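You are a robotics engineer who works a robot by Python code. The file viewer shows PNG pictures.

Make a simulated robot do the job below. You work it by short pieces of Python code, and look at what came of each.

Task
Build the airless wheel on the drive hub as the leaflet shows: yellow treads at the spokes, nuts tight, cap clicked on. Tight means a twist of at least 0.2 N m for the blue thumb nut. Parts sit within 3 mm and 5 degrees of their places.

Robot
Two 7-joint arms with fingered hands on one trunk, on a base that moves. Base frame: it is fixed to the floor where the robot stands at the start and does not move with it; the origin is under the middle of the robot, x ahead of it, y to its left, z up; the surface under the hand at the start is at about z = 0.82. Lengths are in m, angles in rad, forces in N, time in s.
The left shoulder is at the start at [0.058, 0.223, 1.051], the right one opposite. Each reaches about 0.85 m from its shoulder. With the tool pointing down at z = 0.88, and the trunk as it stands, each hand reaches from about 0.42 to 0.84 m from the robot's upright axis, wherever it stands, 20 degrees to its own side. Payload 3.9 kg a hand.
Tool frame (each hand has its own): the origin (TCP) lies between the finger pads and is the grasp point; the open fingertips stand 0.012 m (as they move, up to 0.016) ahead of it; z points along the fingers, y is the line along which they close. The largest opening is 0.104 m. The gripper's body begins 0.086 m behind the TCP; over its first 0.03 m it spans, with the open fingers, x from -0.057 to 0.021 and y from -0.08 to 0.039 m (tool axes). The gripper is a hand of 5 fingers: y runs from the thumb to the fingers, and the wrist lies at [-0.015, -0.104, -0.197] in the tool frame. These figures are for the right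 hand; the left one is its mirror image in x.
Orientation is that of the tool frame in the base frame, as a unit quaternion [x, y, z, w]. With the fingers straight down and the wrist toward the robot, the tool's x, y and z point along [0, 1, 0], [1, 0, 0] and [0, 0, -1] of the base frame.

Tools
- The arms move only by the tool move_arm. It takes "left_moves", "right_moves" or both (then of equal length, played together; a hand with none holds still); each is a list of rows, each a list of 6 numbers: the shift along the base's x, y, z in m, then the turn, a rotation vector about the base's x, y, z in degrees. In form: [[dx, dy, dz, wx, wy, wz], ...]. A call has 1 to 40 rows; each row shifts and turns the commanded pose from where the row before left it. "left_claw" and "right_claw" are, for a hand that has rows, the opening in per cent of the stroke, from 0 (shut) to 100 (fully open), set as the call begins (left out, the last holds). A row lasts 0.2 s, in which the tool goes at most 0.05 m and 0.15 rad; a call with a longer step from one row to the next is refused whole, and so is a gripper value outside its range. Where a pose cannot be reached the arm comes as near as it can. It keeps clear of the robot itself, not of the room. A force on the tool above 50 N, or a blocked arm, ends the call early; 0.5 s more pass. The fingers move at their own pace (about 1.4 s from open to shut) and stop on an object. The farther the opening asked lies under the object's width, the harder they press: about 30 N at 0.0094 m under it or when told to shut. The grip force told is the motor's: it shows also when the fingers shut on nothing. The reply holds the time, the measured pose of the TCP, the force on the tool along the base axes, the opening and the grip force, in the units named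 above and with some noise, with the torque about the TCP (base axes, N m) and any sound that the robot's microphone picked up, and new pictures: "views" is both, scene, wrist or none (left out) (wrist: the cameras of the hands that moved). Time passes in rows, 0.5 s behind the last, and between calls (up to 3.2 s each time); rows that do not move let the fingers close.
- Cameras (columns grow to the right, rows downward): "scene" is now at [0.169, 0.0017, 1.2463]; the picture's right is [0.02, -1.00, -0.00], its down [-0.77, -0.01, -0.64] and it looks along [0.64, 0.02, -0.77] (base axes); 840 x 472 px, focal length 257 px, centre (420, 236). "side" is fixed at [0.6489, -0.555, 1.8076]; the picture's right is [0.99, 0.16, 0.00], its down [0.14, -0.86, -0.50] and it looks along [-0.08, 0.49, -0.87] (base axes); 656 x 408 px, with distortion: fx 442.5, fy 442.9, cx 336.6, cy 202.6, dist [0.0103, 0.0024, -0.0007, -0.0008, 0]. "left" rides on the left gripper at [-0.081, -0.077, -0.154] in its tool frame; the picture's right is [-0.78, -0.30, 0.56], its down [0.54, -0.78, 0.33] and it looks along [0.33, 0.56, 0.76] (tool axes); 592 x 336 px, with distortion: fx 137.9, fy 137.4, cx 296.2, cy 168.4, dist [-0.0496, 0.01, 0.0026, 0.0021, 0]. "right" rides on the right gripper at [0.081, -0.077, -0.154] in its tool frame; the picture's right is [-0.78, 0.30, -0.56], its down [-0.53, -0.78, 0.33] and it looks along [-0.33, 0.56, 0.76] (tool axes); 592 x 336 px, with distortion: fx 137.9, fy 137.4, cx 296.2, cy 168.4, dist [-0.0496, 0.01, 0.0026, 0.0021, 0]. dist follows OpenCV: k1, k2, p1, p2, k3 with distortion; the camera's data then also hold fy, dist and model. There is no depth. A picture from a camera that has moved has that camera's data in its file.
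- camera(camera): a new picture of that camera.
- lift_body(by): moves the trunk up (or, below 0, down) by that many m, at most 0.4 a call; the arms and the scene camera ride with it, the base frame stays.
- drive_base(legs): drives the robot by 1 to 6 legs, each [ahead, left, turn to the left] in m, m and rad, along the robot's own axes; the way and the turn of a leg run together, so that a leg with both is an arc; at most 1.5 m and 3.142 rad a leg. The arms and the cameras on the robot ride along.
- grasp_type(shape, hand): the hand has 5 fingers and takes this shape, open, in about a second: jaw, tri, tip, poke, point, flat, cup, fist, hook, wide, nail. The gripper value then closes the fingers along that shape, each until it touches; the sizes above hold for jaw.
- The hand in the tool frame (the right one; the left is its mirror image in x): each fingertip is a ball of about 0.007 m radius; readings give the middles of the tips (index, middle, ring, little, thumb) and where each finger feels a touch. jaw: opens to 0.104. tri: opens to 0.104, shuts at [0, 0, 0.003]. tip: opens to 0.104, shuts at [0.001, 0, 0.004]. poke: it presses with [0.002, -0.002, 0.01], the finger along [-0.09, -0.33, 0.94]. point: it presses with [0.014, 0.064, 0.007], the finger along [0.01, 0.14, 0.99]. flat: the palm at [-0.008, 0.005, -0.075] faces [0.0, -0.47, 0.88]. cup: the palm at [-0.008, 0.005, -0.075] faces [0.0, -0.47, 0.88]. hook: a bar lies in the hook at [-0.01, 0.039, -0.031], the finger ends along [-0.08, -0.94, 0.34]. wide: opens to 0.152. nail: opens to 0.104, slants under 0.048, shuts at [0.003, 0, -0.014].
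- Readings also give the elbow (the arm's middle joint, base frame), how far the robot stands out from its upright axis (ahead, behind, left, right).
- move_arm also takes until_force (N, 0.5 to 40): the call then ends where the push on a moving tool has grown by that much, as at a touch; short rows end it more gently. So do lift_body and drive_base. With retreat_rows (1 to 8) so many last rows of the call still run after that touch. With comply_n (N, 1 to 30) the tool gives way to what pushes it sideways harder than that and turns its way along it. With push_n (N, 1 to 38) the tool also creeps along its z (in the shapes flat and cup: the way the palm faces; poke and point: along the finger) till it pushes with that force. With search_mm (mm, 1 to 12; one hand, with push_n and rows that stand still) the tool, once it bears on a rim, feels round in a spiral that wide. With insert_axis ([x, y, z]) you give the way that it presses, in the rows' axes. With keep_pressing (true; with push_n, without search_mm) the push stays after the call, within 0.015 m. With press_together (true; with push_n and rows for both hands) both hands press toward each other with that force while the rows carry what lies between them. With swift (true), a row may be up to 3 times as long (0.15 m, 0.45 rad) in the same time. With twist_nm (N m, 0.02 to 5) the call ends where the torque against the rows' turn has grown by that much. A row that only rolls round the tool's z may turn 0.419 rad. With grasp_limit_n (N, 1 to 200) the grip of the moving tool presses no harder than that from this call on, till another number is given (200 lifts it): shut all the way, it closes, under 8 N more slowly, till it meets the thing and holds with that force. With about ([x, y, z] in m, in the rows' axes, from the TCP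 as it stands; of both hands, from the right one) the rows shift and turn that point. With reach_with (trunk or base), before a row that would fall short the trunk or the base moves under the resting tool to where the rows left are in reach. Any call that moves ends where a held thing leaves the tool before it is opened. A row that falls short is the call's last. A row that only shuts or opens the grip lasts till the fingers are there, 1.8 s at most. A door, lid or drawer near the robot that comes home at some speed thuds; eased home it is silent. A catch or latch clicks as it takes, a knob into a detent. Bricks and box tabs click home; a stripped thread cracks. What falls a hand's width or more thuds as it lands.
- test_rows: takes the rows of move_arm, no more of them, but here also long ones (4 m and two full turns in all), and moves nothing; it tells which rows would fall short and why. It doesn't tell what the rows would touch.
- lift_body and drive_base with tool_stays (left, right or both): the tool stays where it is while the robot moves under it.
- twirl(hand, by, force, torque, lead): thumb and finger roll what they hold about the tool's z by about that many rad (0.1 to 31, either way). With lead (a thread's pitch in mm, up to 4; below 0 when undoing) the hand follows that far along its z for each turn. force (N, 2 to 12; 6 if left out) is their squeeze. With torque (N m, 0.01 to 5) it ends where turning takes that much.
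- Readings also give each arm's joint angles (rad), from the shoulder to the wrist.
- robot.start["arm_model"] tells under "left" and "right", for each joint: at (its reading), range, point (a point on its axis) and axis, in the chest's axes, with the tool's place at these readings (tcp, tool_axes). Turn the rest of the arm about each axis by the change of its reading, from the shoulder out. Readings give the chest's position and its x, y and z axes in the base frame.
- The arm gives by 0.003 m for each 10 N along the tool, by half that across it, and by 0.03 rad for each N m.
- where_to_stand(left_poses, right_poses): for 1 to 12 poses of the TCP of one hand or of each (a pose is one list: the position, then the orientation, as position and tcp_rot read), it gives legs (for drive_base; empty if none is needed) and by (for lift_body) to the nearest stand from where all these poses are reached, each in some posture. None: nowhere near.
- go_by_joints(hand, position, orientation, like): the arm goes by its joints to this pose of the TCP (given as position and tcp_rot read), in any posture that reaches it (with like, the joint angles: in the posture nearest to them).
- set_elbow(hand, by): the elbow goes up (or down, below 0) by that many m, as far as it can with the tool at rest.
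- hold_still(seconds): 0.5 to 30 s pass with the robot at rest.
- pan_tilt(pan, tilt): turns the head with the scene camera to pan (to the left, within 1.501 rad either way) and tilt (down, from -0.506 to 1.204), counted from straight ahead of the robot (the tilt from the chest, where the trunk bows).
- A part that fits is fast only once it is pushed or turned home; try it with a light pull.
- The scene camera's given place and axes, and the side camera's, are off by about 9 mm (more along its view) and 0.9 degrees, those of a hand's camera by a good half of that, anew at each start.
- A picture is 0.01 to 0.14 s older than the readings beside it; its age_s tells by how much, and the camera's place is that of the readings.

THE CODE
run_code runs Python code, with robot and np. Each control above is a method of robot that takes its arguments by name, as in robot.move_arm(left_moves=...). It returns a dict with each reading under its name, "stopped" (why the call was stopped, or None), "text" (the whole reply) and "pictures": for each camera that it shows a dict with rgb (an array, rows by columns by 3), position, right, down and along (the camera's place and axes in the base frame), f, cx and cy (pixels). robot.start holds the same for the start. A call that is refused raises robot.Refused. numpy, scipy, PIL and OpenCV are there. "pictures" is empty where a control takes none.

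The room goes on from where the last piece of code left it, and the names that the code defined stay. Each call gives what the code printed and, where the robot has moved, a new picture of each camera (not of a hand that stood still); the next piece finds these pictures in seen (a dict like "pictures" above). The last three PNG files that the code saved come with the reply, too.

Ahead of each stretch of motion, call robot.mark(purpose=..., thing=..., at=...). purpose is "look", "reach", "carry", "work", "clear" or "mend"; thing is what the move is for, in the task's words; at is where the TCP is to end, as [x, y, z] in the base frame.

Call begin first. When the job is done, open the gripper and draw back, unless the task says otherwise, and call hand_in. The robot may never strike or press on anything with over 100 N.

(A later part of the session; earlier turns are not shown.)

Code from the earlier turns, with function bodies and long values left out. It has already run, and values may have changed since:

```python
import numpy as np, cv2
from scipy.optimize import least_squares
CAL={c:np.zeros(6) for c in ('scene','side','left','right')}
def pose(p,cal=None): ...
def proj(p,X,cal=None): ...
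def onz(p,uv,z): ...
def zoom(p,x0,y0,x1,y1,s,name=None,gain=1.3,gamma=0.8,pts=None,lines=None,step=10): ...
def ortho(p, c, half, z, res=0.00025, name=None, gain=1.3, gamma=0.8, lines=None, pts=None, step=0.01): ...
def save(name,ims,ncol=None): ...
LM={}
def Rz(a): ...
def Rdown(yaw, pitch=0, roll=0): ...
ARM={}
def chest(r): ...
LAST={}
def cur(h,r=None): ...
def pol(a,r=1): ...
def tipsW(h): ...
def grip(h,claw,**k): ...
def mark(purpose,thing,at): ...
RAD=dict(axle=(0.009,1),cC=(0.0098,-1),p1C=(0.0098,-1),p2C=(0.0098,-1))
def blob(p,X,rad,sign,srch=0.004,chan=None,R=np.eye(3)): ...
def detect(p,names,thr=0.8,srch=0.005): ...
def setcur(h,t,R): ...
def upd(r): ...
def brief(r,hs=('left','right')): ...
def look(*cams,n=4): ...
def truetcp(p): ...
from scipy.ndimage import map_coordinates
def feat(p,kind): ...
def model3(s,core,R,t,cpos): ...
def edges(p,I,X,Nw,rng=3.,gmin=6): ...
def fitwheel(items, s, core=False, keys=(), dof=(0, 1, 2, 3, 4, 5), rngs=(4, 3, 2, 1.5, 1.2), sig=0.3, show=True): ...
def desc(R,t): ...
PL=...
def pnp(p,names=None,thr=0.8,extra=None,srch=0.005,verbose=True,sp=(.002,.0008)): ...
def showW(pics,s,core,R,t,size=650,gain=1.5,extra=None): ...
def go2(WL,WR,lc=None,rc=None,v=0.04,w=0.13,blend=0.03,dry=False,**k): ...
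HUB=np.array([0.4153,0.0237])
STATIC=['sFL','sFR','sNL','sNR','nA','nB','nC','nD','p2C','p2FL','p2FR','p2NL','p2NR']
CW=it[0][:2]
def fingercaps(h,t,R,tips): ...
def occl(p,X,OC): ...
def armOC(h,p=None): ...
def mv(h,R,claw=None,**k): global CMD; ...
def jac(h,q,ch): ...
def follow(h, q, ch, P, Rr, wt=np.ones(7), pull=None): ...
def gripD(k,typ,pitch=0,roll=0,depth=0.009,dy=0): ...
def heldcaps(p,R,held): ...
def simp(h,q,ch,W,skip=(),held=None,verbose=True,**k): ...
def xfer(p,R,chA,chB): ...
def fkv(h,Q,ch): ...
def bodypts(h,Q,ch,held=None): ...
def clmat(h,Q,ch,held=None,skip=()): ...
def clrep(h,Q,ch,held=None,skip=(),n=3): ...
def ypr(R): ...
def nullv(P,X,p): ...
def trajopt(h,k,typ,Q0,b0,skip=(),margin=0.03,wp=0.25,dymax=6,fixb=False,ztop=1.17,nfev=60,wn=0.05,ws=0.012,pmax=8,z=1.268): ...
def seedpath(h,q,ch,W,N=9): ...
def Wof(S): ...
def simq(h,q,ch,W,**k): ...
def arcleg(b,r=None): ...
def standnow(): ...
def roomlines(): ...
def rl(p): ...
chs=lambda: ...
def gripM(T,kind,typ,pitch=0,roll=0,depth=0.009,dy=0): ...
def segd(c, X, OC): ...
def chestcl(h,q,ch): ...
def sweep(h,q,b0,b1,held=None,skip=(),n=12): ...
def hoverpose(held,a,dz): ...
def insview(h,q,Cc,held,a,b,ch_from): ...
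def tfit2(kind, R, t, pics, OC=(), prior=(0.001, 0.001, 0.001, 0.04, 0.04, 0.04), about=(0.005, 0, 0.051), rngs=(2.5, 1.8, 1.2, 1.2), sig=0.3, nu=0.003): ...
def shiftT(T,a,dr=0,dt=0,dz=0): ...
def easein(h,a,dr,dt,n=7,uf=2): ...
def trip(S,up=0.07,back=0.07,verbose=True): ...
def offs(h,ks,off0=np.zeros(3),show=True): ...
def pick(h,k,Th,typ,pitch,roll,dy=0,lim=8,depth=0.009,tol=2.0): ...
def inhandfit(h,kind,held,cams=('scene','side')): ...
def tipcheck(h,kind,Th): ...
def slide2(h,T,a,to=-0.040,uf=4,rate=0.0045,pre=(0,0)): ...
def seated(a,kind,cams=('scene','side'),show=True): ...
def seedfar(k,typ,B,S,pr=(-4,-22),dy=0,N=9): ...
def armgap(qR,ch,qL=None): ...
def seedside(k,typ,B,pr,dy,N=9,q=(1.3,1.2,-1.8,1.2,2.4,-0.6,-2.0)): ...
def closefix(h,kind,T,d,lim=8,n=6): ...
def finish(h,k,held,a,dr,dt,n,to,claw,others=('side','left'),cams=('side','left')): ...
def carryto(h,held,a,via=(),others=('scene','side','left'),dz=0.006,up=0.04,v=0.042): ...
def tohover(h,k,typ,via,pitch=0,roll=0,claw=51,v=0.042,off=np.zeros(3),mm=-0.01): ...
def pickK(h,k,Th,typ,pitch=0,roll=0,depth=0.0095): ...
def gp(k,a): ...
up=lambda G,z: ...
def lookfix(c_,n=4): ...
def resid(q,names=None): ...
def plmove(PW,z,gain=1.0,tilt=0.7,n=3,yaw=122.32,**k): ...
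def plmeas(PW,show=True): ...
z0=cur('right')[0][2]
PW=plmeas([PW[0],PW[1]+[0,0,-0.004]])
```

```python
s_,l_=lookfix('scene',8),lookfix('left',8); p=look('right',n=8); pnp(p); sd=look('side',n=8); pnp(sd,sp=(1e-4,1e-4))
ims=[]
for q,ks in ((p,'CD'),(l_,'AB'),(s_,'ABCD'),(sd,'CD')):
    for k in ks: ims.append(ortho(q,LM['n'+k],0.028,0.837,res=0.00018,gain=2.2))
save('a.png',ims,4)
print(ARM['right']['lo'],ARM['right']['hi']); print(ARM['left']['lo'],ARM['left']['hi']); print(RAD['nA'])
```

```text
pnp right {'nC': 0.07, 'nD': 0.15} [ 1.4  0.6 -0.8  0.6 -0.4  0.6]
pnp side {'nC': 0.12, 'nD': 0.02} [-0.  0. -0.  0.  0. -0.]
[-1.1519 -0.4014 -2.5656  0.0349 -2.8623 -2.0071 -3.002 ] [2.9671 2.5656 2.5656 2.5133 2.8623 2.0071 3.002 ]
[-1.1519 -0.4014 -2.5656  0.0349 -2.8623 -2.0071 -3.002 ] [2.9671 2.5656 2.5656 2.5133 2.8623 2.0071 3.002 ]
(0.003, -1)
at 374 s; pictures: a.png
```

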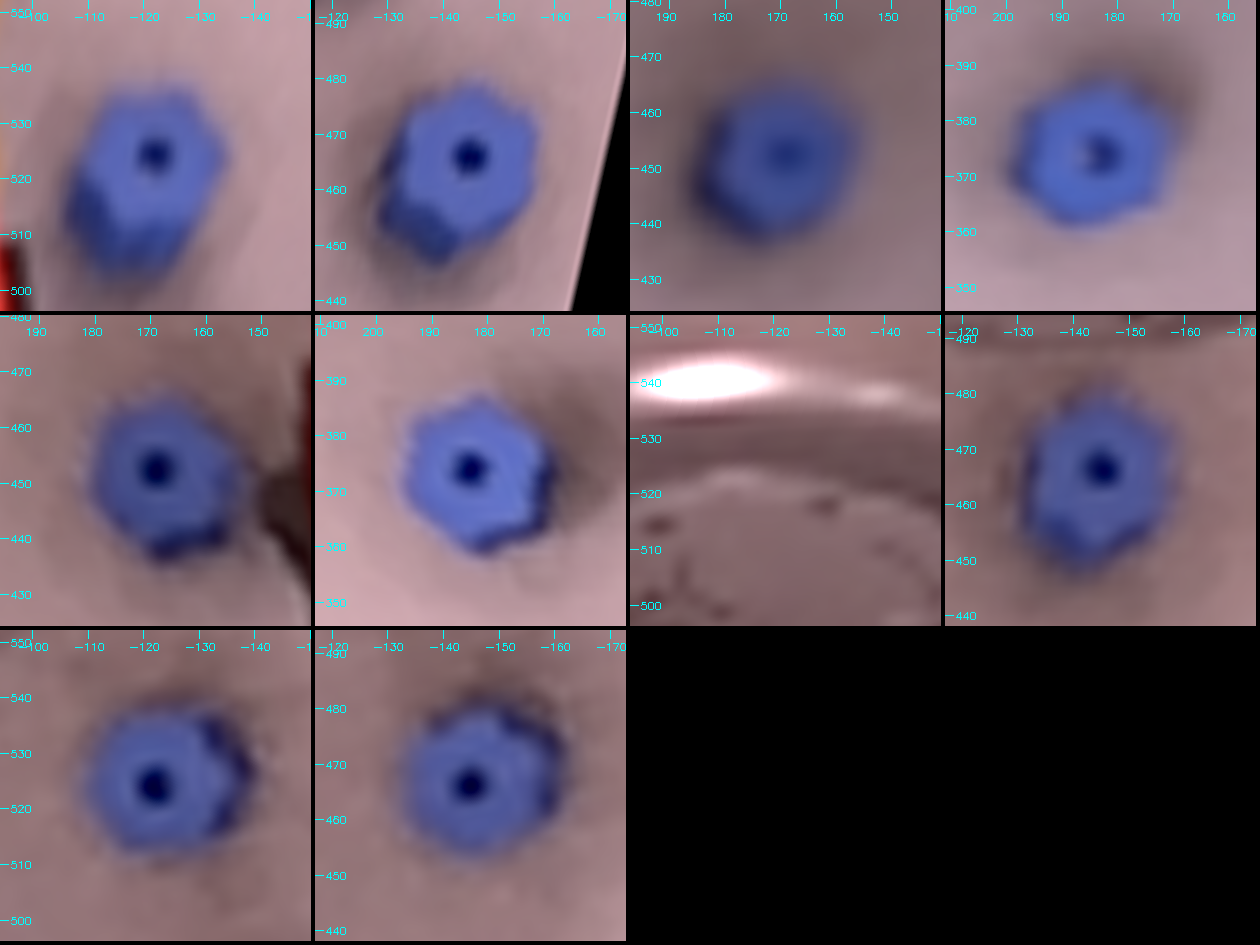

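```python
setcur('right',*truetcp(p)); setcur('left',*truetcp(l_))
tR,RR=cur('right'); tL,RL=cur('left'); print(tR,tL,ypr(RL))
hD=np.r_[LM['nD'][:2],0.878]; hA=np.r_[LM['nA'][:2]+[0.001,0.006],0.885]
WR=[(tR+[0,0,0.052],RR),(np.r_[0.455,-0.125,0.975],Rdown(40)),(hD+[0,-0.003,0.035],Rdown(23)),(hD,Rdown(23))]
WL=[(hA+[0.002,0.03,0.06],Rdown(-32)),(hA,Rdown(-25))]
ch=chest(LAST)
for h,W in (('right',WR+[(hD-[0,0,0.043],Rdown(23))]),('left',WL+[(np.r_[LM['nA'][:2],0.835],Rdown(-25))])):
    Q=simq(h,LAST[h+'_joint angles'],ch,[cur(h)]+W); clrep(h,Q,ch); print([chestcl(h,q,ch) for q in Q])
go2(WL,WR,dry=True)
```

```text
[0.4129 0.0255 0.9322] [0.463  0.2761 1.0154] [-59.8495   0.2134  -0.0058]
[0.397 0.115 0.932] ypr [73. -0. -1.] [ 0.83  0.49 -1.27  2.1   0.84 -1.16  0.17] [(-28, 'wheel', 'thumb2'), (-26, 'wheel', 'index2'), (5, 'wheel', 'curl')]
[0.397 0.115 0.947] ypr [73. -0. -1.] [ 0.86  0.49 -1.26  2.12  0.87 -1.19  0.19] [(-16, 'wheel', 'thumb2'), (-15, 'wheel', 'index2'), (20, 'wheel', 'curl')]
[0.4   0.109 0.976] ypr [72.  0. -1.] [ 0.9   0.5  -1.22  2.16  0.91 -1.25  0.24] [(13, 'wheel', 'thumb2'), (14, 'wheel', 'index2'), (49, 'wheel', 'curl')]
[0.416 0.081 0.982] ypr [65.  0. -1.] [ 0.88  0.59 -1.17  2.22  0.89 -1.26  0.32] [(20, 'wheel', 'index2'), (23, 'wheel', 'thumb2'), (55, 'wheel', 'curl')]
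[0.431 0.052 0.98 ] ypr [58.  0. -0.] [ 0.85  0.68 -1.13  2.27  0.85 -1.26  0.39] [(18, 'wheel', 'index2'), (37, 'wheel', 'thumb2'), (54, 'wheel', 'index')]
[0.447 0.023 0.978] ypr [51.  0. -0.] [ 0.81  0.77 -1.1   2.3   0.82 -1.25  0.46] [(35, 'wheel', 'index2'), (38, 'wheel', 'thumb2'), (58, 'wheel', 'index')]
[ 0.462 -0.006  0.976] ypr [44.  0. -0.] [ 0.77  0.86 -1.06  2.31  0.79 -1.23  0.54] [(36, 'wheel', 'index2'), (52, 'wheel', 'thumb2'), (70, 'wheel', 'index')]
[ 0.474 -0.025  0.963] ypr [37. -0. -0.] [ 0.72  0.9  -1.04  2.31  0.71 -1.22  0.62] [(41, 'wheel', 'index2'), (61, 'wheel', 'thumb2'), (65, 'wheel', 'index')]
[ 0.481 -0.035  0.938] ypr [30. -0. -0.] [ 0.65  0.9  -1.05  2.29  0.58 -1.22  0.73] [(46, 'wheel', 'index2'), (57, 'wheel', 'index'), (62, 'wheel', 'thumb2')]
[ 0.486 -0.041  0.905] ypr [24. -0. -0.] [ 0.57  0.88 -1.07  2.24  0.45 -1.2   0.83] [(55, 'wheel', 'index'), (57, 'wheel', 'index2'), (61, 'wheel', 'thumb')]
[ 0.487 -0.04   0.87 ] ypr [23. -0. -0.] [ 0.51  0.85 -1.1   2.16  0.36 -1.13  0.84] [(42, 'table', 'thumb2'), (43, 'table', 'index2'), (49, 'wheel', 'palm1')]
[ 0.487 -0.04   0.847] ypr [23. -0. -0.] [ 0.48  0.84 -1.11  2.11  0.31 -1.07  0.85] [(19, 'table', 'thumb2'), (20, 'table', 'index2'), (45, 'table', 'curl')]
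[ 0.487 -0.04   0.835] ypr [23. -0. -0.] [ 0.46  0.83 -1.12  2.08  0.29 -1.04  0.85] [(7, 'table', 'thumb2'), (8, 'table', 'index2'), (33, 'table', 'curl')]
[0.076, 0.076, 0.076, 0.079, 0.084, 0.091, 0.1, 0.108, 0.116, 0.121, 0.121, 0.124, 0.127]
[0.392 0.37  1.015] ypr [-60.   0.  -0.] [ 0.43  1.32 -0.48  2.07  1.66 -1.07 -0.52] [(141, 'wheel', 'index2'), (153, 'wheel', 'index'), (171, 'wheel', 'curl')]
[0.392 0.363 1.009] ypr [-57.   0.  -0.] [ 0.42  1.31 -0.5   2.1   1.59 -1.03 -0.44] [(132, 'wheel', 'index2'), (144, 'wheel', 'index'), (162, 'wheel', 'curl')]
[0.394 0.349 0.995] ypr [-52.   0.  -0.] [ 0.4   1.29 -0.53  2.15  1.45 -0.98 -0.26] [(115, 'wheel', 'index2'), (127, 'wheel', 'index'), (145, 'wheel', 'curl')]
[0.396 0.332 0.977] ypr [-45.   0.  -0.] [ 0.37  1.25 -0.57  2.21  1.23 -0.96 -0.01] [(95, 'wheel', 'index2'), (106, 'wheel', 'index'), (123, 'wheel', 'curl')]
[0.398 0.315 0.96 ] ypr [-38.   0.  -0.] [ 0.35  1.18 -0.61  2.25  1.01 -1.    0.22] [(76, 'wheel', 'index2'), (86, 'wheel', 'index'), (101, 'wheel', 'curl')]
[0.4   0.295 0.935] ypr [-31.   0.   0.] [ 0.31  1.08 -0.65  2.27  0.78 -1.06  0.41] [(56, 'wheel', 'index2'), (61, 'wheel', 'index'), (75, 'wheel', 'curl')]
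[0.403 0.279 0.902] ypr [-27.  -0.   0.] [ 0.26  0.98 -0.7   2.24  0.6  -1.08  0.51] [(38, 'wheel', 'index'), (40, 'wheel', 'index2'), (51, 'wheel', 'curl')]
[0.404 0.268 0.869] ypr [-25.  -0.   0.] [ 0.21  0.91 -0.73  2.19  0.48 -1.06  0.54] [(27, 'wheel', 'palm1'), (28, 'wheel', 'index'), (32, 'wheel', 'index2')]
[0.404 0.265 0.846] ypr [-25.  -0.   0.] [ 0.18  0.87 -0.75  2.13  0.43 -1.01  0.54] [(18, 'table', 'thumb2'), (19, 'table', 'index2'), (21, 'wheel', 'palm1')]
[0.404 0.264 0.835] ypr [-25.  -0.   0.] [ 0.17  0.86 -0.76  2.1   0.4  -0.99  0.54] [(7, 'table', 'thumb2'), (8, 'table', 'index2'), (20, 'wheel', 'palm1')]
[0.205, 0.194, 0.173, 0.149, 0.13, 0.118, 0.113, 0.117, 0.124, 0.128]
every row is in reach
left fingertips at the last pose, as now bent (base frame): [[0.483, 0.159, 0.88], [0.453, 0.183, 0.931], [0.457, 0.198, 0.94], [0.461, 0.209, 0.946], [0.422, 0.187, 0.881]]
right fingertips at the last pose, as now bent (base frame): [[0.496, -0.126, 0.874], [0.503, -0.141, 0.874], [0.469, -0.173, 0.934], [0.473, -0.183, 0.94], [0.431, -0.162, 0.875]]
at 374 s; pictures: scene, side
```

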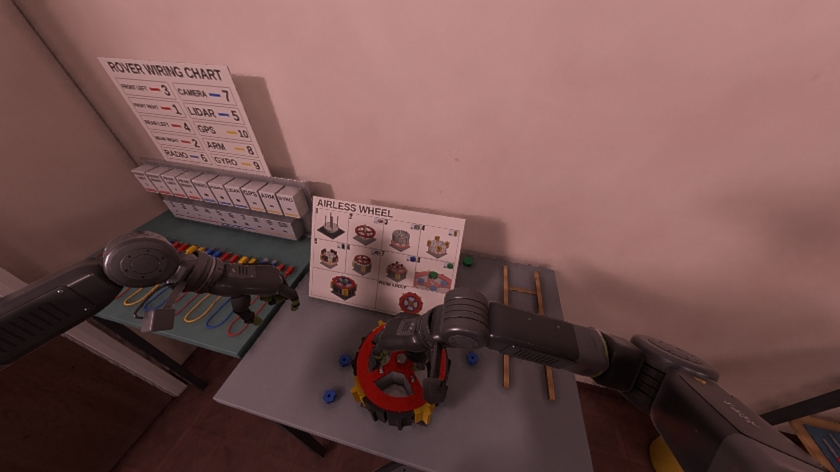

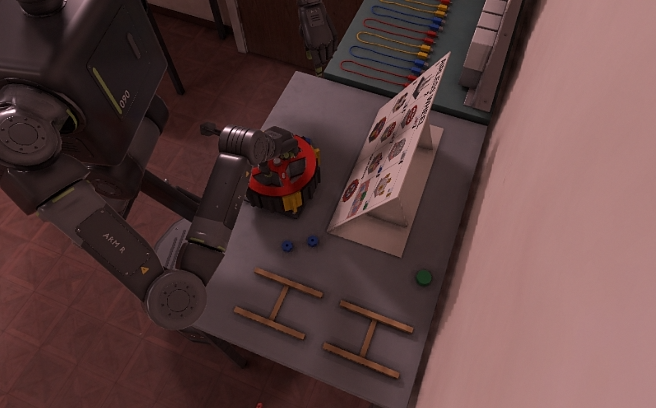

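```python
mark('reach','blue thumb nut',hD)
r=go2(WL,WR,lc=40)
r=upd(robot.grasp_type(shape='tip',hand='right')); brief(r)
s_=lookfix('scene',8); p,l_=look('right','left',n=8); sd=look('side',n=8)
for q in (p,l_): pnp(q)
pnp(sd,sp=(1e-4,1e-4)); print(resid(s_))
for pics in [(p,),(s_,),(l_,),(sd,),(p,s_,l_,sd)]:
    _,i2=fitwheel([[PW[0],PW[1],pics]],PL,False,dof=(0,1,2,5),show=False); print([q['cam'] for q in pics],desc(*i2[0][:2]))
save('a.png',showW([p,s_,l_,sd],PL,False,*i2[0][:2],size=700),2)
save('b.png',[ortho(q,LM['n'+k],0.028,0.837,res=0.00015,gain=2.2) for q,k in ((p,'D'),(p,'C'),(l_,'A'),(l_,'B'),(s_,'D'),(s_,'C'),(s_,'A'),(s_,'B'))],4)
```

```text
t 377.7 stopped: None
  left [0.4535 0.1727 0.8835] (raw-) [-0.5  0.8  0. ] yaw -25.0 z [-0.003 -0.001 -1.   ] F [-0.3, 0.3, 0.4] M [-0.01, 0.0, 0.01] w 0.0426 g 0.0 
    q [0.206, 0.915, -0.688, 2.218, 0.515, -1.094, 0.527] elb [0.1663, 0.4609, 1.065]
  right [ 0.469  -0.1461  0.8769] (raw-) [-0.3 -1.   0.5] yaw 23.0 z [-0.004 -0.004 -1.   ] F [0.7, 0.9, -0.1] M [0.01, -0.02, -0.03] w 0.0583 g 0.0 
    q [0.531, 0.846, -1.087, 2.175, 0.386, -1.162, 0.838] elb [0.2388, -0.471, 1.0764]
    err left [ 0.2546 -2.4184 -1.52  ] [-0.08  0.19  0.  ]
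    err right [ 2.7907 -1.2595 -1.0766] [-0.21  0.21 -0.02]
t 378.6 stopped: None
  left [0.4536 0.1728 0.8837] (raw-) [-0.5  0.8  0. ] yaw -25.0 z [-0.003 -0.001 -1.   ] F [-0.4, 0.2, 0.6] M [0.02, -0.02, 0.0] w 0.0426 g 0.1 
    q [0.206, 0.915, -0.688, 2.218, 0.515, -1.094, 0.527] elb [0.1663, 0.4609, 1.065]
  right [ 0.4689 -0.1459  0.8769] (raw-) [-0.3 -1.   0.5] yaw 23.0 z [-0.004 -0.003 -1.   ] F [0.2, -0.1, 0.2] M [-0.06, 0.01, -0.01] w 0.1029 g 0.1 
    q [0.531, 0.846, -1.087, 2.175, 0.386, -1.162, 0.838] elb [0.2388, -0.471, 1.0764]
pnp right {'nC': 0.08, 'nD': 0.12} [ 0.4  0.4  0.1  0.2 -0.3  0.2]
pnp left {'nA': 0.13, 'nB': 0.03} [-1.2 -1.1  0.4 -1.8  2.1 -0. ]
pnp side {'nC': 0.16} [-0.  0. -0.  0.  0. -0.]
{'nA': [-0.35, -0.13], 'nB': [-0.54, -0.23], 'nC': [-0.12, -0.18]}
['right'] [0.4163 0.0236 0.9307] yaw 122.10 tilt [-0.12 -0.24]
['scene'] [0.4157 0.0239 0.9346] yaw 122.51 tilt [-0.12 -0.24]
['left'] [0.4155 0.0234 0.9316] yaw 122.62 tilt [-0.12 -0.24]
['side'] [0.4163 0.0236 0.9314] yaw 122.52 tilt [-0.12 -0.24]
['right', 'scene', 'left', 'side'] [0.4161 0.0234 0.9312] yaw 122.50 tilt [-0.12 -0.24]
at 379 s; pictures: scene, right, left, side, a.png, b.png
```

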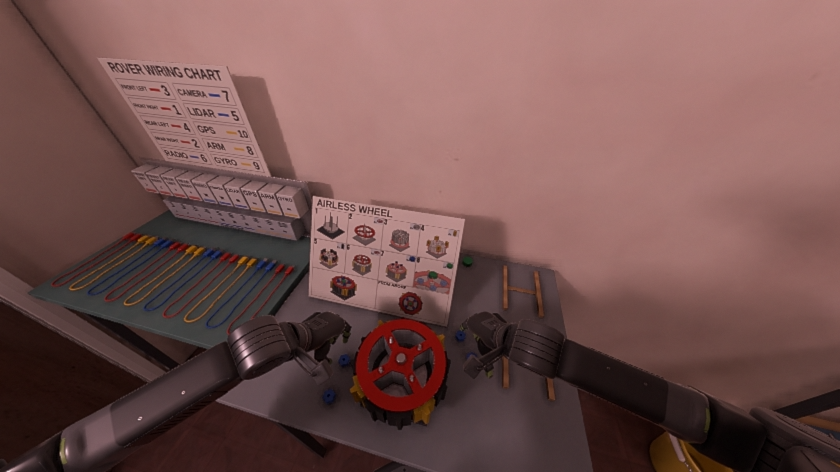

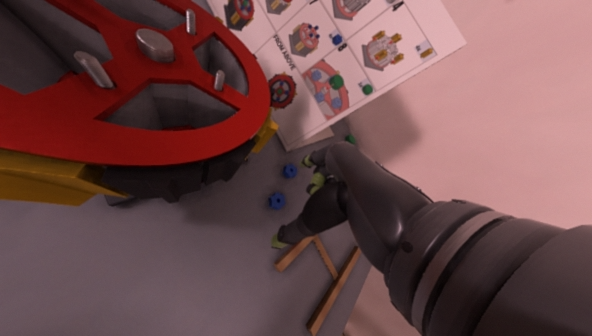

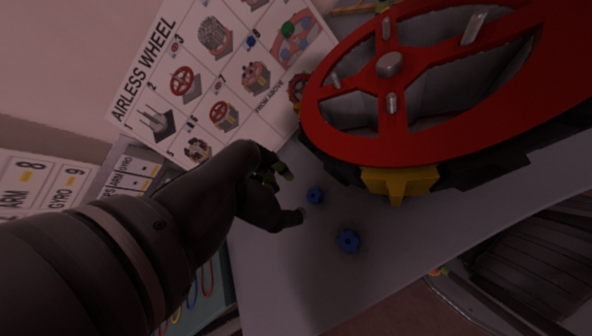

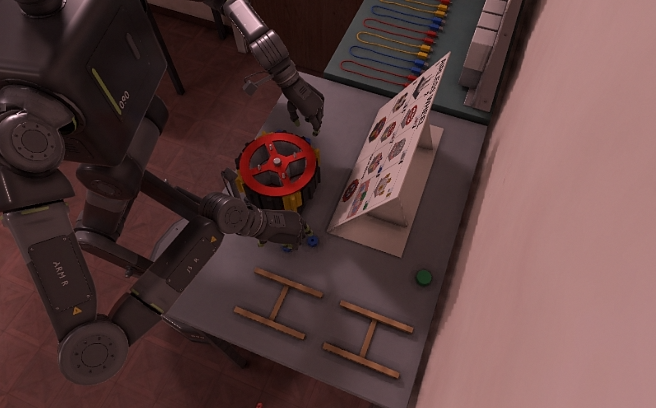

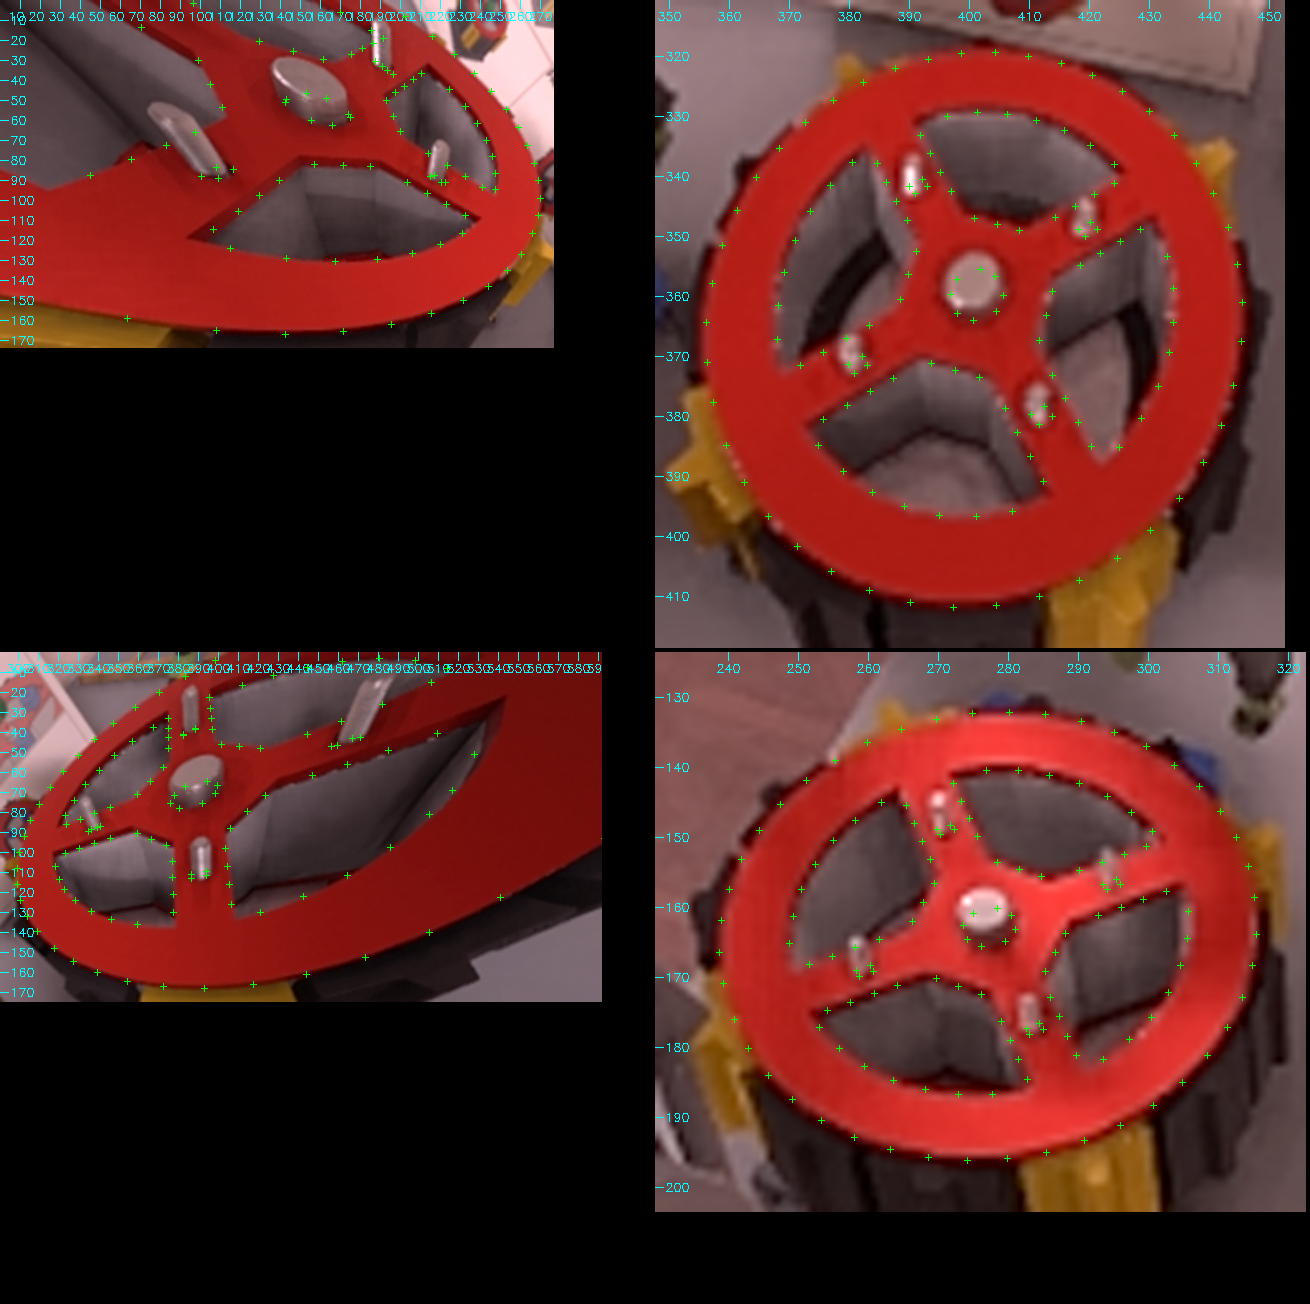

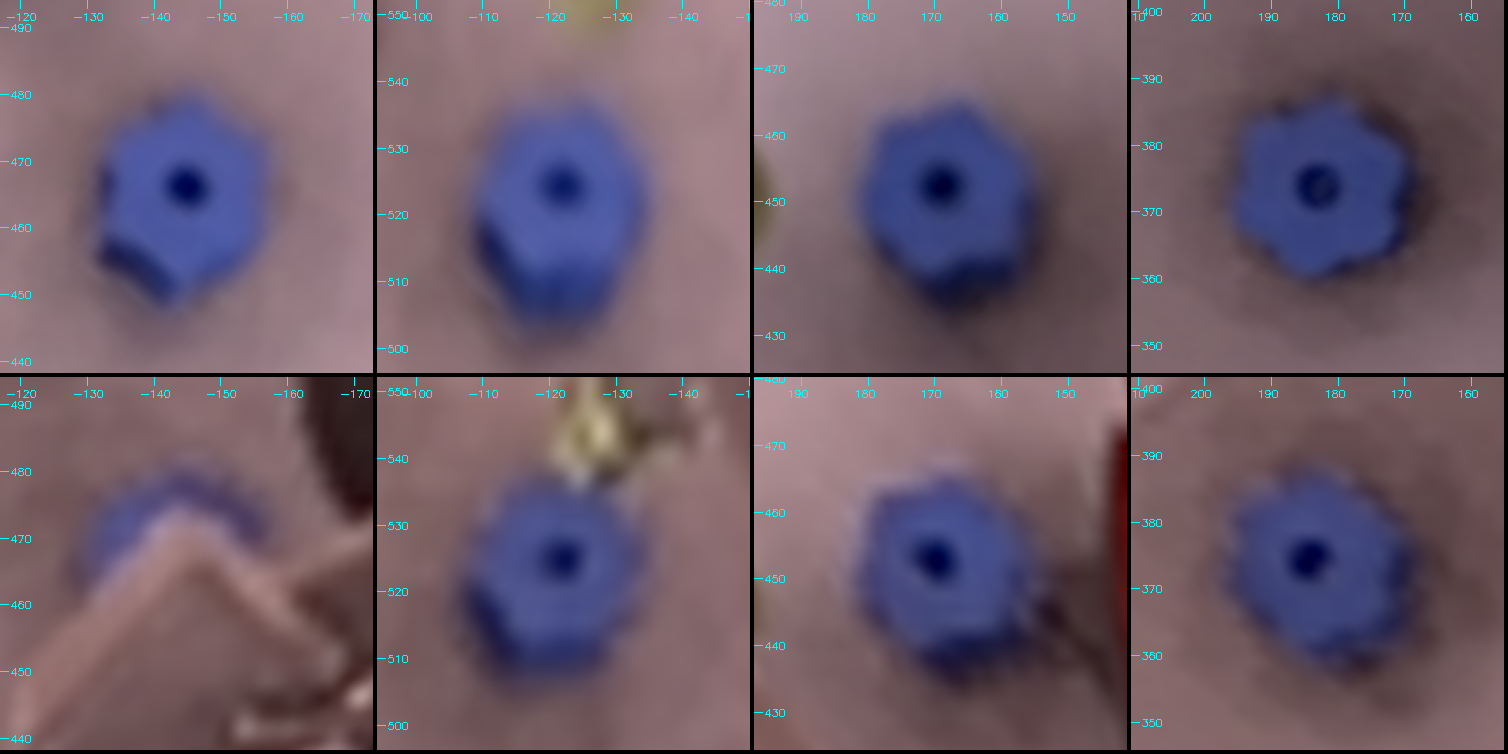

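```python
P2W=[Rz(122.5),np.array([0.4158,0.0235,0.9313])]
STUD={a:np.r_[P2W[1][:2]+pol(a+0.4,0.045),0.9476] for a in (32,122,212,302)}
NUTON={}
def wheelOC(): 
    return [(np.r_[s[:2],0.932],np.r_[s[:2],0.947],0.0045) for s in STUD.values()]+[(np.r_[P2W[1][:2],0.932],np.r_[P2W[1][:2],0.934],0.0125)]+[(np.r_[STUD[a][:2],0.938],np.r_[STUD[a][:2],z-0.004],0.0145) for a,z in NUTON.items()]
def handsOC():
    OC=[]
    for h in('left','right'):
        t,R=cur(h); OC=OC+fingercaps(h,t,R,np.array(LAST[h+'_fingertips']))+armOC(h)
    return OC
def locP(p,OC=(),verbose=False,sp=(.003,.002),sig=0.4,rngs=((4,0.006),(2.5,0.003),(1.5,0.002))):
    p.pop('Rfix',None); p.pop('tfix',None); x=np.zeros(6); I=feat(p,'red')
    X,Nw,_=model3(PL,False,*P2W,pose(p)[1]); rr=np.linalg.norm(X[:,:2]-P2W[1][:2],axis=1)
    dS=np.min([np.linalg.norm(X[:,:2]-s[:2],axis=1) for s in STUD.values()],0)
    keep=(rr>0.014)&(dS>0.006)&~occl(p,X,list(OC)+wheelOC()); X,Nw=X[keep],Nw[keep]
    if p['cam']=='side': sp=(3e-4,3e-4)
    for rng,sr in rngs:
        d=detect(p,[k for k in STATIC if k[0]=='n'],0.82,sr); Xb=np.array([LM[k] for k in d]).reshape(-1,3); U=np.array(list(d.values())).reshape(-1,2)
        u,n,ok=edges(p,I,X,Nw,rng,gmin=8)
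        f=lambda x:np.r_[((proj(p,Xb,CAL[p['cam']]+x)-U)/0.3).ravel(),x/np.repeat(sp,3),np.sum((proj(p,X[ok],CAL[p['cam']]+x)-u[ok])*n[ok],1)/sig]
        o=least_squares(f,x,loss='cauchy',f_scale=max(0.8,rng/1.5),x_scale=1e-3); x=o.x; p['Rfix'],p['tfix']=pose(p,CAL[p['cam']]+x)
    p['det']=d
    if verbose: print('locP',p['cam'],list(d),'edges',ok.sum(),'med %.2f'%np.median(np.abs(o.fun)),(x*1000).round(1))
    return p
OC=handsOC()
for q in (p,l_,s_,sd): locP(q,OC,True)
def studlines(s,r=0.003,z0=0.9313):
    th=np.linspace(0,2*np.pi,25); return [np.c_[s[0]+r*np.cos(th),s[1]+r*np.sin(th),np.full(25,z)] for z in (z0,s[2])]
ims=[]
for q in (p,l_):
    for a,s in STUD.items():
        u=proj(q,s-[0,0,0.008]); w=max(14,np.linalg.norm(proj(q,s)-u)*1.7)
        if u[1]>0: ims.append(zoom(q,u[0]-w,u[1]-w,u[0]+w,u[1]+w,int(200/w),lines=[proj(q,L) for L in studlines(s)],gain=1.8))
save('a.png',ims,4)
KEEP1=(p,l_,s_,sd)
```

```text
locP right ['nC', 'nD'] edges 129 med 0.82 [ 2.  -1.  -1.8  0.4 -0.3 -0.1]
locP left ['nA', 'nB'] edges 186 med 0.66 [ 0.4 10.  -1.8 -3.3  2.7  0.8]
locP scene ['nA', 'nB', 'nC'] edges 224 med 0.49 [ 0.5 -0.1  0.3 -0.1  1.9  1.8]
locP side ['nC'] edges 222 med 0.49 [-0.  -0.4 -0.  -0.2  0.   0. ]
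at 379 s; pictures: a.png
```

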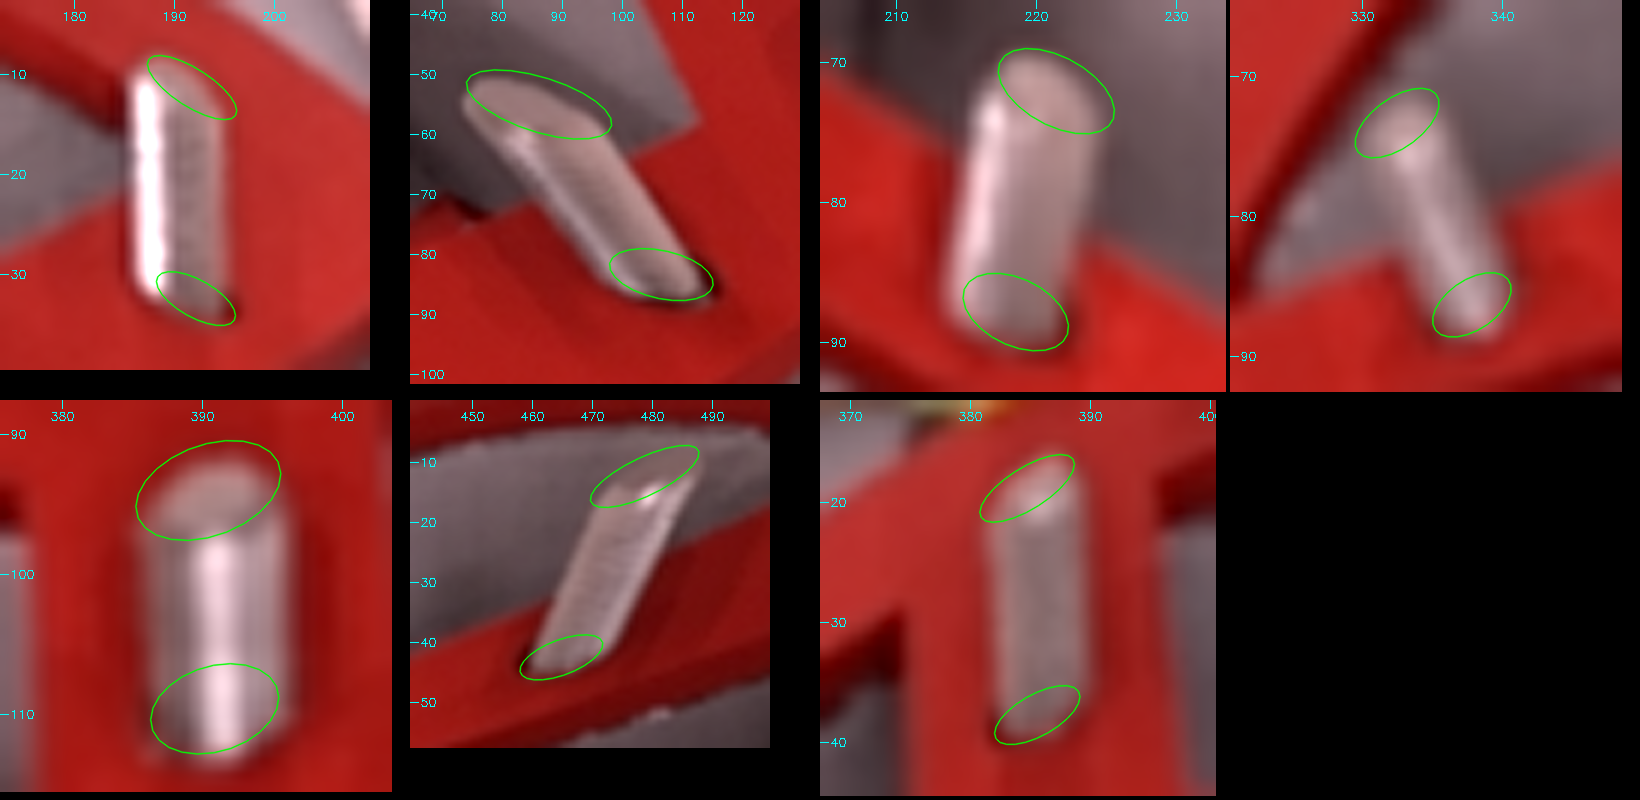

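```python
PL0=dict(PL)
for rep in range(2):
    PLn,i3=fitwheel([[P2W[0],P2W[1],(p,l_,s_,sd)]],PL,False,keys=('th','R','Ri','sw','f'),dof=(0,1,2,5),rngs=(2,1.5,1.2)); print(desc(*i3[0][:2]))
    PL=PLn; P2W=[i3[0][0],i3[0][1]]
    for q in (p,l_,s_,sd): locP(q,OC,rep==1)
def studfit(pics,s0,r=0.003,rng=2.0):
    s=np.array(s0[:2]); zs=np.linspace(0.933,0.9445,10)
    for rep in range(3):
        M=[]
        for q in pics:
            c=pose(q)[1]; d=s-c[:2]; d/=np.linalg.norm(d); n=np.array([-d[1],d[0],0])
            for sg in(-1,1):
                X=np.c_[np.tile(s,(len(zs),1)),zs]+sg*r*n; u=proj(q,X); tt=proj(q,X+[0,0,1e-4])-u; nn=np.c_[tt[:,1],-tt[:,0]]; nn/=np.linalg.norm(nn,axis=1,keepdims=True); nn*=np.sign(np.sum(nn*(proj(q,X+sg*n*1e-4)-u),1))[:,None]
                I=q['rgb'][...,1].astype(float); ss=np.arange(-rng-.5,rng+.51,.25); S=u[:,None]+ss[None,:,None]*nn[:,None]
                V=map_coordinates(I,[S[...,1],S[...,0]],order=3,mode='nearest'); G=V[:,:-4]-V[:,4:]; j=G.argmax(1); ok=(j>0)&(j<G.shape[1]-1)&(G.max(1)>6)&(u[:,1]>2)
                ok&=map_coordinates(feat(q,'red'),[(u+3*nn)[:,1],(u+3*nn)[:,0]],order=1,mode='nearest')>25
                M.append((q,sg*n,zs[ok],(u+ss[2:-2][j][:,None]*nn)[ok],nn[ok]))
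        f=lambda x:np.concatenate([np.sum((proj(q,np.c_[np.tile(x[:2],(len(z),1)),z]+x[2]*n)-u)*nn,1)/0.3 for q,n,z,u,nn in M if len(z)]+[(x[:2]-s0[:2])/0.001,[(x[2]-0.003)/0.0001]])
        o=least_squares(f,np.r_[s,r],x_scale=1e-3,loss='soft_l1'); s=o.x[:2]
    return s,o.x[2],[len(m[2]) for m in M]
for a in STUD:
    s0=HUB+pol(a+0.3,0.045); s,r_,n_=studfit((p,l_),s0); print(a,((s-s0)*1000).round(2),round(r_*1000,2),n_)
```

```text
edges 915 med px 0.23 {'th': np.float64(4.08), 'R': np.float64(91.68), 'Ri': np.float64(68.89), 'sw': np.float64(9.13), 'f': np.float64(24.9)}
[0.4158 0.0234 0.9316] yaw 122.65 tilt [0. 0.]
edges 915 med px 0.21 {'th': np.float64(4.35), 'R': np.float64(91.65), 'Ri': np.float64(68.94), 'sw': np.float64(9.12), 'f': np.float64(24.83)}
[0.4158 0.0233 0.9317] yaw 122.65 tilt [0. 0.]
locP right ['nC', 'nD'] edges 137 med 0.52 [ 0.2 -1.2  1.7  0.3 -0.1 -0.3]
locP left ['nA', 'nB'] edges 185 med 0.45 [-0.1  5.6 -4.6 -2.3  2.8  0.5]
locP scene ['nA', 'nB', 'nC'] edges 225 med 0.52 [ 0.4 -1.2 -0.8  0.4  1.9  1.8]
locP side ['nC'] edges 222 med 0.45 [-0.1 -0.4 -0.  -0.1  0.1  0. ]
32 [-0.22  0.2 ] 3.02 [10, 6, 5, 5]
122 [-0.23 -0.16] 3.0 [0, 0, 10, 10]
212 [-0.13 -1.46] 2.72 [9, 6, 7, 3]
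302 [-0.1  -0.03] 2.98 [5, 8, 10, 10]
at 379 s; pictures: none, as the robot has not moved
```

```python
STUD={a:np.r_[np.array([0.4151,0.0237])+pol(a+0.3,0.045),0.947] for a in (32,122,212,302)}
NS=dict(r0=0.0118,a=0.001,hh=0.010,rc=0.007,H=0.017,rh=0.003)
def nutouts(ns,th0):
    th=np.radians(np.arange(0,360,5.)); r=ns['r0']+ns['a']*np.cos(6*(th-th0)); return np.c_[r*np.cos(th),r*np.sin(th)]
def nutrender(q,c,R,th0,ns,bx,S=6):
    # c: centre of the top face; returns top, side, hole coverage in box bx
    x0,y0,x1,y1=bx; sh=((y1-y0)*S,(x1-x0)*S); o=nutouts(ns,th0); th=np.radians(np.arange(0,360,15.)); ci=np.c_[np.cos(th),np.sin(th)]
    P_=lambda o,z:np.round(((proj(q,c+np.c_[o,np.full(len(o),z)]@R.T)-[x0,y0]+.5)*S-.5)*256).astype(np.int32)
    side=np.zeros(sh,np.uint8); top=side.copy(); hole=side.copy()
    for oo,za,zb in ((o,0,-ns['hh']),(ci*ns['rc'],-ns['hh'],-ns['H'])):
        A,B=P_(oo,za),P_(oo,zb); cv2.fillPoly(side,[B],255,cv2.LINE_8,8); cv2.fillPoly(side,[A],255,cv2.LINE_8,8)
        for i in range(len(oo)): cv2.fillConvexPoly(side,np.array([A[i-1],A[i],B[i],B[i-1]]),255,cv2.LINE_8,8)
    cv2.fillPoly(top,[P_(o,0)],255,cv2.LINE_8,8); cv2.fillPoly(hole,[P_(ci*ns['rh'],0)],255,cv2.LINE_8,8)
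    L=np.stack([top/255.-hole/255.,np.maximum(side/255.-top/255.,0),hole/255.],-1).astype(np.float32)
    L=cv2.GaussianBlur(L,(0,0),S*BL[q['cam']]); return cv2.resize(L,(x1-x0,y1-y0),interpolation=cv2.INTER_AREA)
BL=dict(right=0.75,left=0.6,scene=0.6,side=0.6)
def nutbox(q,c,m=3):
    X=c+np.array([[x,y,z] for x in(-.014,.014) for y in(-.014,.014) for z in(0,-.017)]); u=proj(q,X); H_,W_=q['rgb'].shape[:2]
    return [max(0,int(u[:,0].min()-m)),max(0,int(u[:,1].min()-m)),min(W_,int(u[:,0].max()+m)),min(H_,int(u[:,1].max()+m))]
def blueF(q,bx):
    I=q['rgb'][bx[1]:bx[3],bx[0]:bx[2]].astype(float); return I[...,2]-0.92*I[...,0]
def nutres(q,c,R,th0,ns,bx,F):
    L=nutrender(q,c,R,th0,ns,bx).reshape(-1,3); A=np.c_[L,1-L.sum(1)]; k=np.linalg.lstsq(A,F.ravel(),rcond=None)[0]; return (A@k-F.ravel())/max(k[0]-k[3],10)
views={'D':[p],'C':[p,s_,sd],'A':[l_,s_],'B':[l_,s_]}
TH0={}
for k,V in views.items():
    c=LM['n'+k]; B=[nutbox(q,c) for q in V]; F=[blueF(q,b) for q,b in zip(V,B)]
    e=[sum(np.sum(nutres(q,c,np.eye(3),np.radians(t_),NS,b,f_)**2) for q,b,f_ in zip(V,B,F)) for t_ in range(0,60,5)]; TH0[k]=int(np.argmin(e))*5; print(k,np.round(e,2),TH0[k])
def fall(x):
    ns=dict(NS,r0=x[0],a=x[1],hh=x[2]); r=[]
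    for i,(k,V) in enumerate(views.items()):
        c=LM['n'+k]+np.r_[x[3+3*i:5+3*i],0]
        for q in V: b=nutbox(q,LM['n'+k]); r.append(nutres(q,c,np.eye(3),x[5+3*i]*100,ns,b,blueF(q,b)))
    return np.concatenate(r)
def lsq(f,x0,st,it=8):
    x=np.array(x0,float); st=np.array(st,float)*np.ones(len(x))
    for _ in range(it):
        r=f(x); J=np.stack([(f(x+e*st)-f(x-e*st))/2 for e in np.eye(len(x))],1); d=-np.linalg.solve(J.T@J+1e-3*np.eye(len(x)),J.T@r); d/=max(1,np.abs(d).max()/4); x=x+d*st
        if np.abs(d).max()<0.1: break
    return x,f(x)
x,r_=lsq(fall,np.r_[0.0118,0.001,0.010,np.concatenate([[0,0,np.radians(TH0[k])/100] for k in views])],np.r_[3e-4,3e-4,8e-4,[3e-4,3e-4,5e-4]*4])
print((x[:3]*1000).round(2),r_.std()); 
for i,k in enumerate(views): TH0[k]=np.degrees(x[5+3*i]*100); print(k,(x[3+3*i:5+3*i]*1000).round(2),'lobe at',TH0[k].round(1))
```

```text
D [ 5.95  6.88  7.96  9.19 10.15 10.64 10.31  9.38  8.1   6.85  6.    5.63] 55
C [15.21 15.   14.33 13.62 12.74 12.21 11.88 12.05 12.56 13.28 14.42 14.95] 30
A [12.21 13.72 14.46 15.19 14.82 14.13 12.79 11.47 10.76 10.2  10.36 11.22] 45
B [18.82 23.77 29.34 33.04 34.58 33.39 29.44 24.45 19.15 15.46 13.68 15.  ] 50
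[12.36  1.03 13.33] 0.058130248618408126
D [-0.96 -0.24] lobe at 55.9
C [-0.67 -0.14] lobe at 33.0
A [-1.01 -1.05] lobe at 46.5
B [-0.82 -0.74] lobe at 50.2
at 379 s; pictures: none, as the robot has not moved
```

```python
def nutpos(q,k):
    uv,s=blob(q,LM[k],*RAD[k],srch=0.004,chan=2); return onz(q,uv,LM[k][2])
setcur('right',*truetcp(p)); setcur('left',*truetcp(l_))
gD=np.r_[nutpos(p,'nD')[:2],0.8355]; gA=np.r_[nutpos(l_,'nA')[:2],0.8355]; print(gD,gA,cur('right')[0],cur('left')[0])
WR=[(gD+[0,0,0.015],Rdown(25)),(gD,Rdown(25))]; WL=[(gA+[0,0.001,0.015],Rdown(-38)),(gA,Rdown(-38))]
Q=simq('left',LAST['left_joint angles'],chest(LAST),[cur('left')]+WL,v=0.012); m=clrep('left',Q[-3:],chest(LAST),n=4)
mark('reach','blue thumb nut',gD)
r=go2(WL,WR,lc=36,rc=36,v=0.009,w=0.06,blend=0.01,until_force=3)
p,l_=look('right','left')
def relnut(q,k):
    # nut's top hole in the tool frame, from the hand camera alone
    t,R=truetcp(q); return (R.T@(nutpos(q,k)-t)*1000).round(1)
OC=handsOC()
for q,k in ((p,'nD'),(l_,'nA')): locP(q,OC,True); print(k,relnut(q,k),truetcp(q)[0],np.array(LAST[q['cam']+'_fingertips'])[[0,4]])
save('a.png',[zoom(q,*(proj(q,LM[k])-32),*(proj(q,LM[k])+32),10,gain=2,pts=proj(q,tipsW(q)) if False else None) for q,k in ((p,'nD'),(l_,'nA'))])
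```

```text
[ 0.4655 -0.1449  0.8355] [0.4511 0.1684 0.8355] [ 0.4688 -0.1458  0.8772] [0.4532 0.1758 0.8829]
[0.404 0.264 0.846] ypr [-36.  -0.  -0.] [ 0.23  0.93 -0.77  2.09  0.63 -0.91  0.29] [(17, 'wheel', 'index'), (17, 'wheel', 'palm1'), (18, 'table', 'thumb2'), (19, 'wheel', 'index2')]
[0.404 0.263 0.839] ypr [-37.  -0.  -0.] [ 0.23  0.92 -0.78  2.07  0.64 -0.88  0.26] [(11, 'table', 'thumb2'), (12, 'table', 'index2'), (15, 'wheel', 'index'), (16, 'wheel', 'palm1')]
[0.404 0.263 0.836] ypr [-38.   0.   0.] [ 0.23  0.92 -0.79  2.06  0.65 -0.87  0.24] [(7, 'table', 'thumb2'), (9, 'table', 'index2'), (13, 'wheel', 'index'), (15, 'wheel', 'palm1')]
t 381.0 stopped: None
  left [0.4502 0.166  0.8369] (raw-) [-0.1  1.3  0.5] yaw -38.1 z [ 0.01   0.006 -1.   ] F [-0.2, 0.2, 0.2] M [0.02, -0.01, 0.05] w 0.039 g 0.0 
    q [0.222, 0.92, -0.791, 2.073, 0.62, -0.876, 0.248] elb [0.1663, 0.4595, 1.0668]
  right [ 0.4631 -0.1438  0.8357] (raw-) [-0.7 -1.2  0.6] yaw 24.7 z [ 0.002 -0.004 -1.   ] F [-0.3, -0.1, -0.6] M [-0.01, 0.04, -0.02] w 0.0384 g 0.1 
    q [0.463, 0.831, -1.119, 2.089, 0.305, -1.045, 0.819] elb [0.2286, -0.4672, 1.0625]
    err left [-0.8615 -2.3742  1.3747] [ 0.32 -0.56 -0.13]
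    err right [-2.3308  1.1178  0.1563] [-0.24 -0.1  -0.27]
locP right ['nD'] edges 77 med 0.29 [  3.8 -10.9  -3.    2.3   1.1   0.1]
nD [-1.7  1.9 -1.3] [ 0.4633 -0.1444  0.8356] [[ 0.0004  0.0263  0.004 ]
 [ 0.0001 -0.0257  0.0036]]
locP left ['nA', 'nB'] edges 98 med 0.30 [ 0.8  5.1 -0.  -3.   2.1 -0.4]
nA [0.8 0.7 0.8] [0.4509 0.1687 0.8377] [[-0.0003  0.026   0.0043]
 [ 0.0004 -0.027   0.0035]]
at 381 s; pictures: scene, right, left, side, a.png
```

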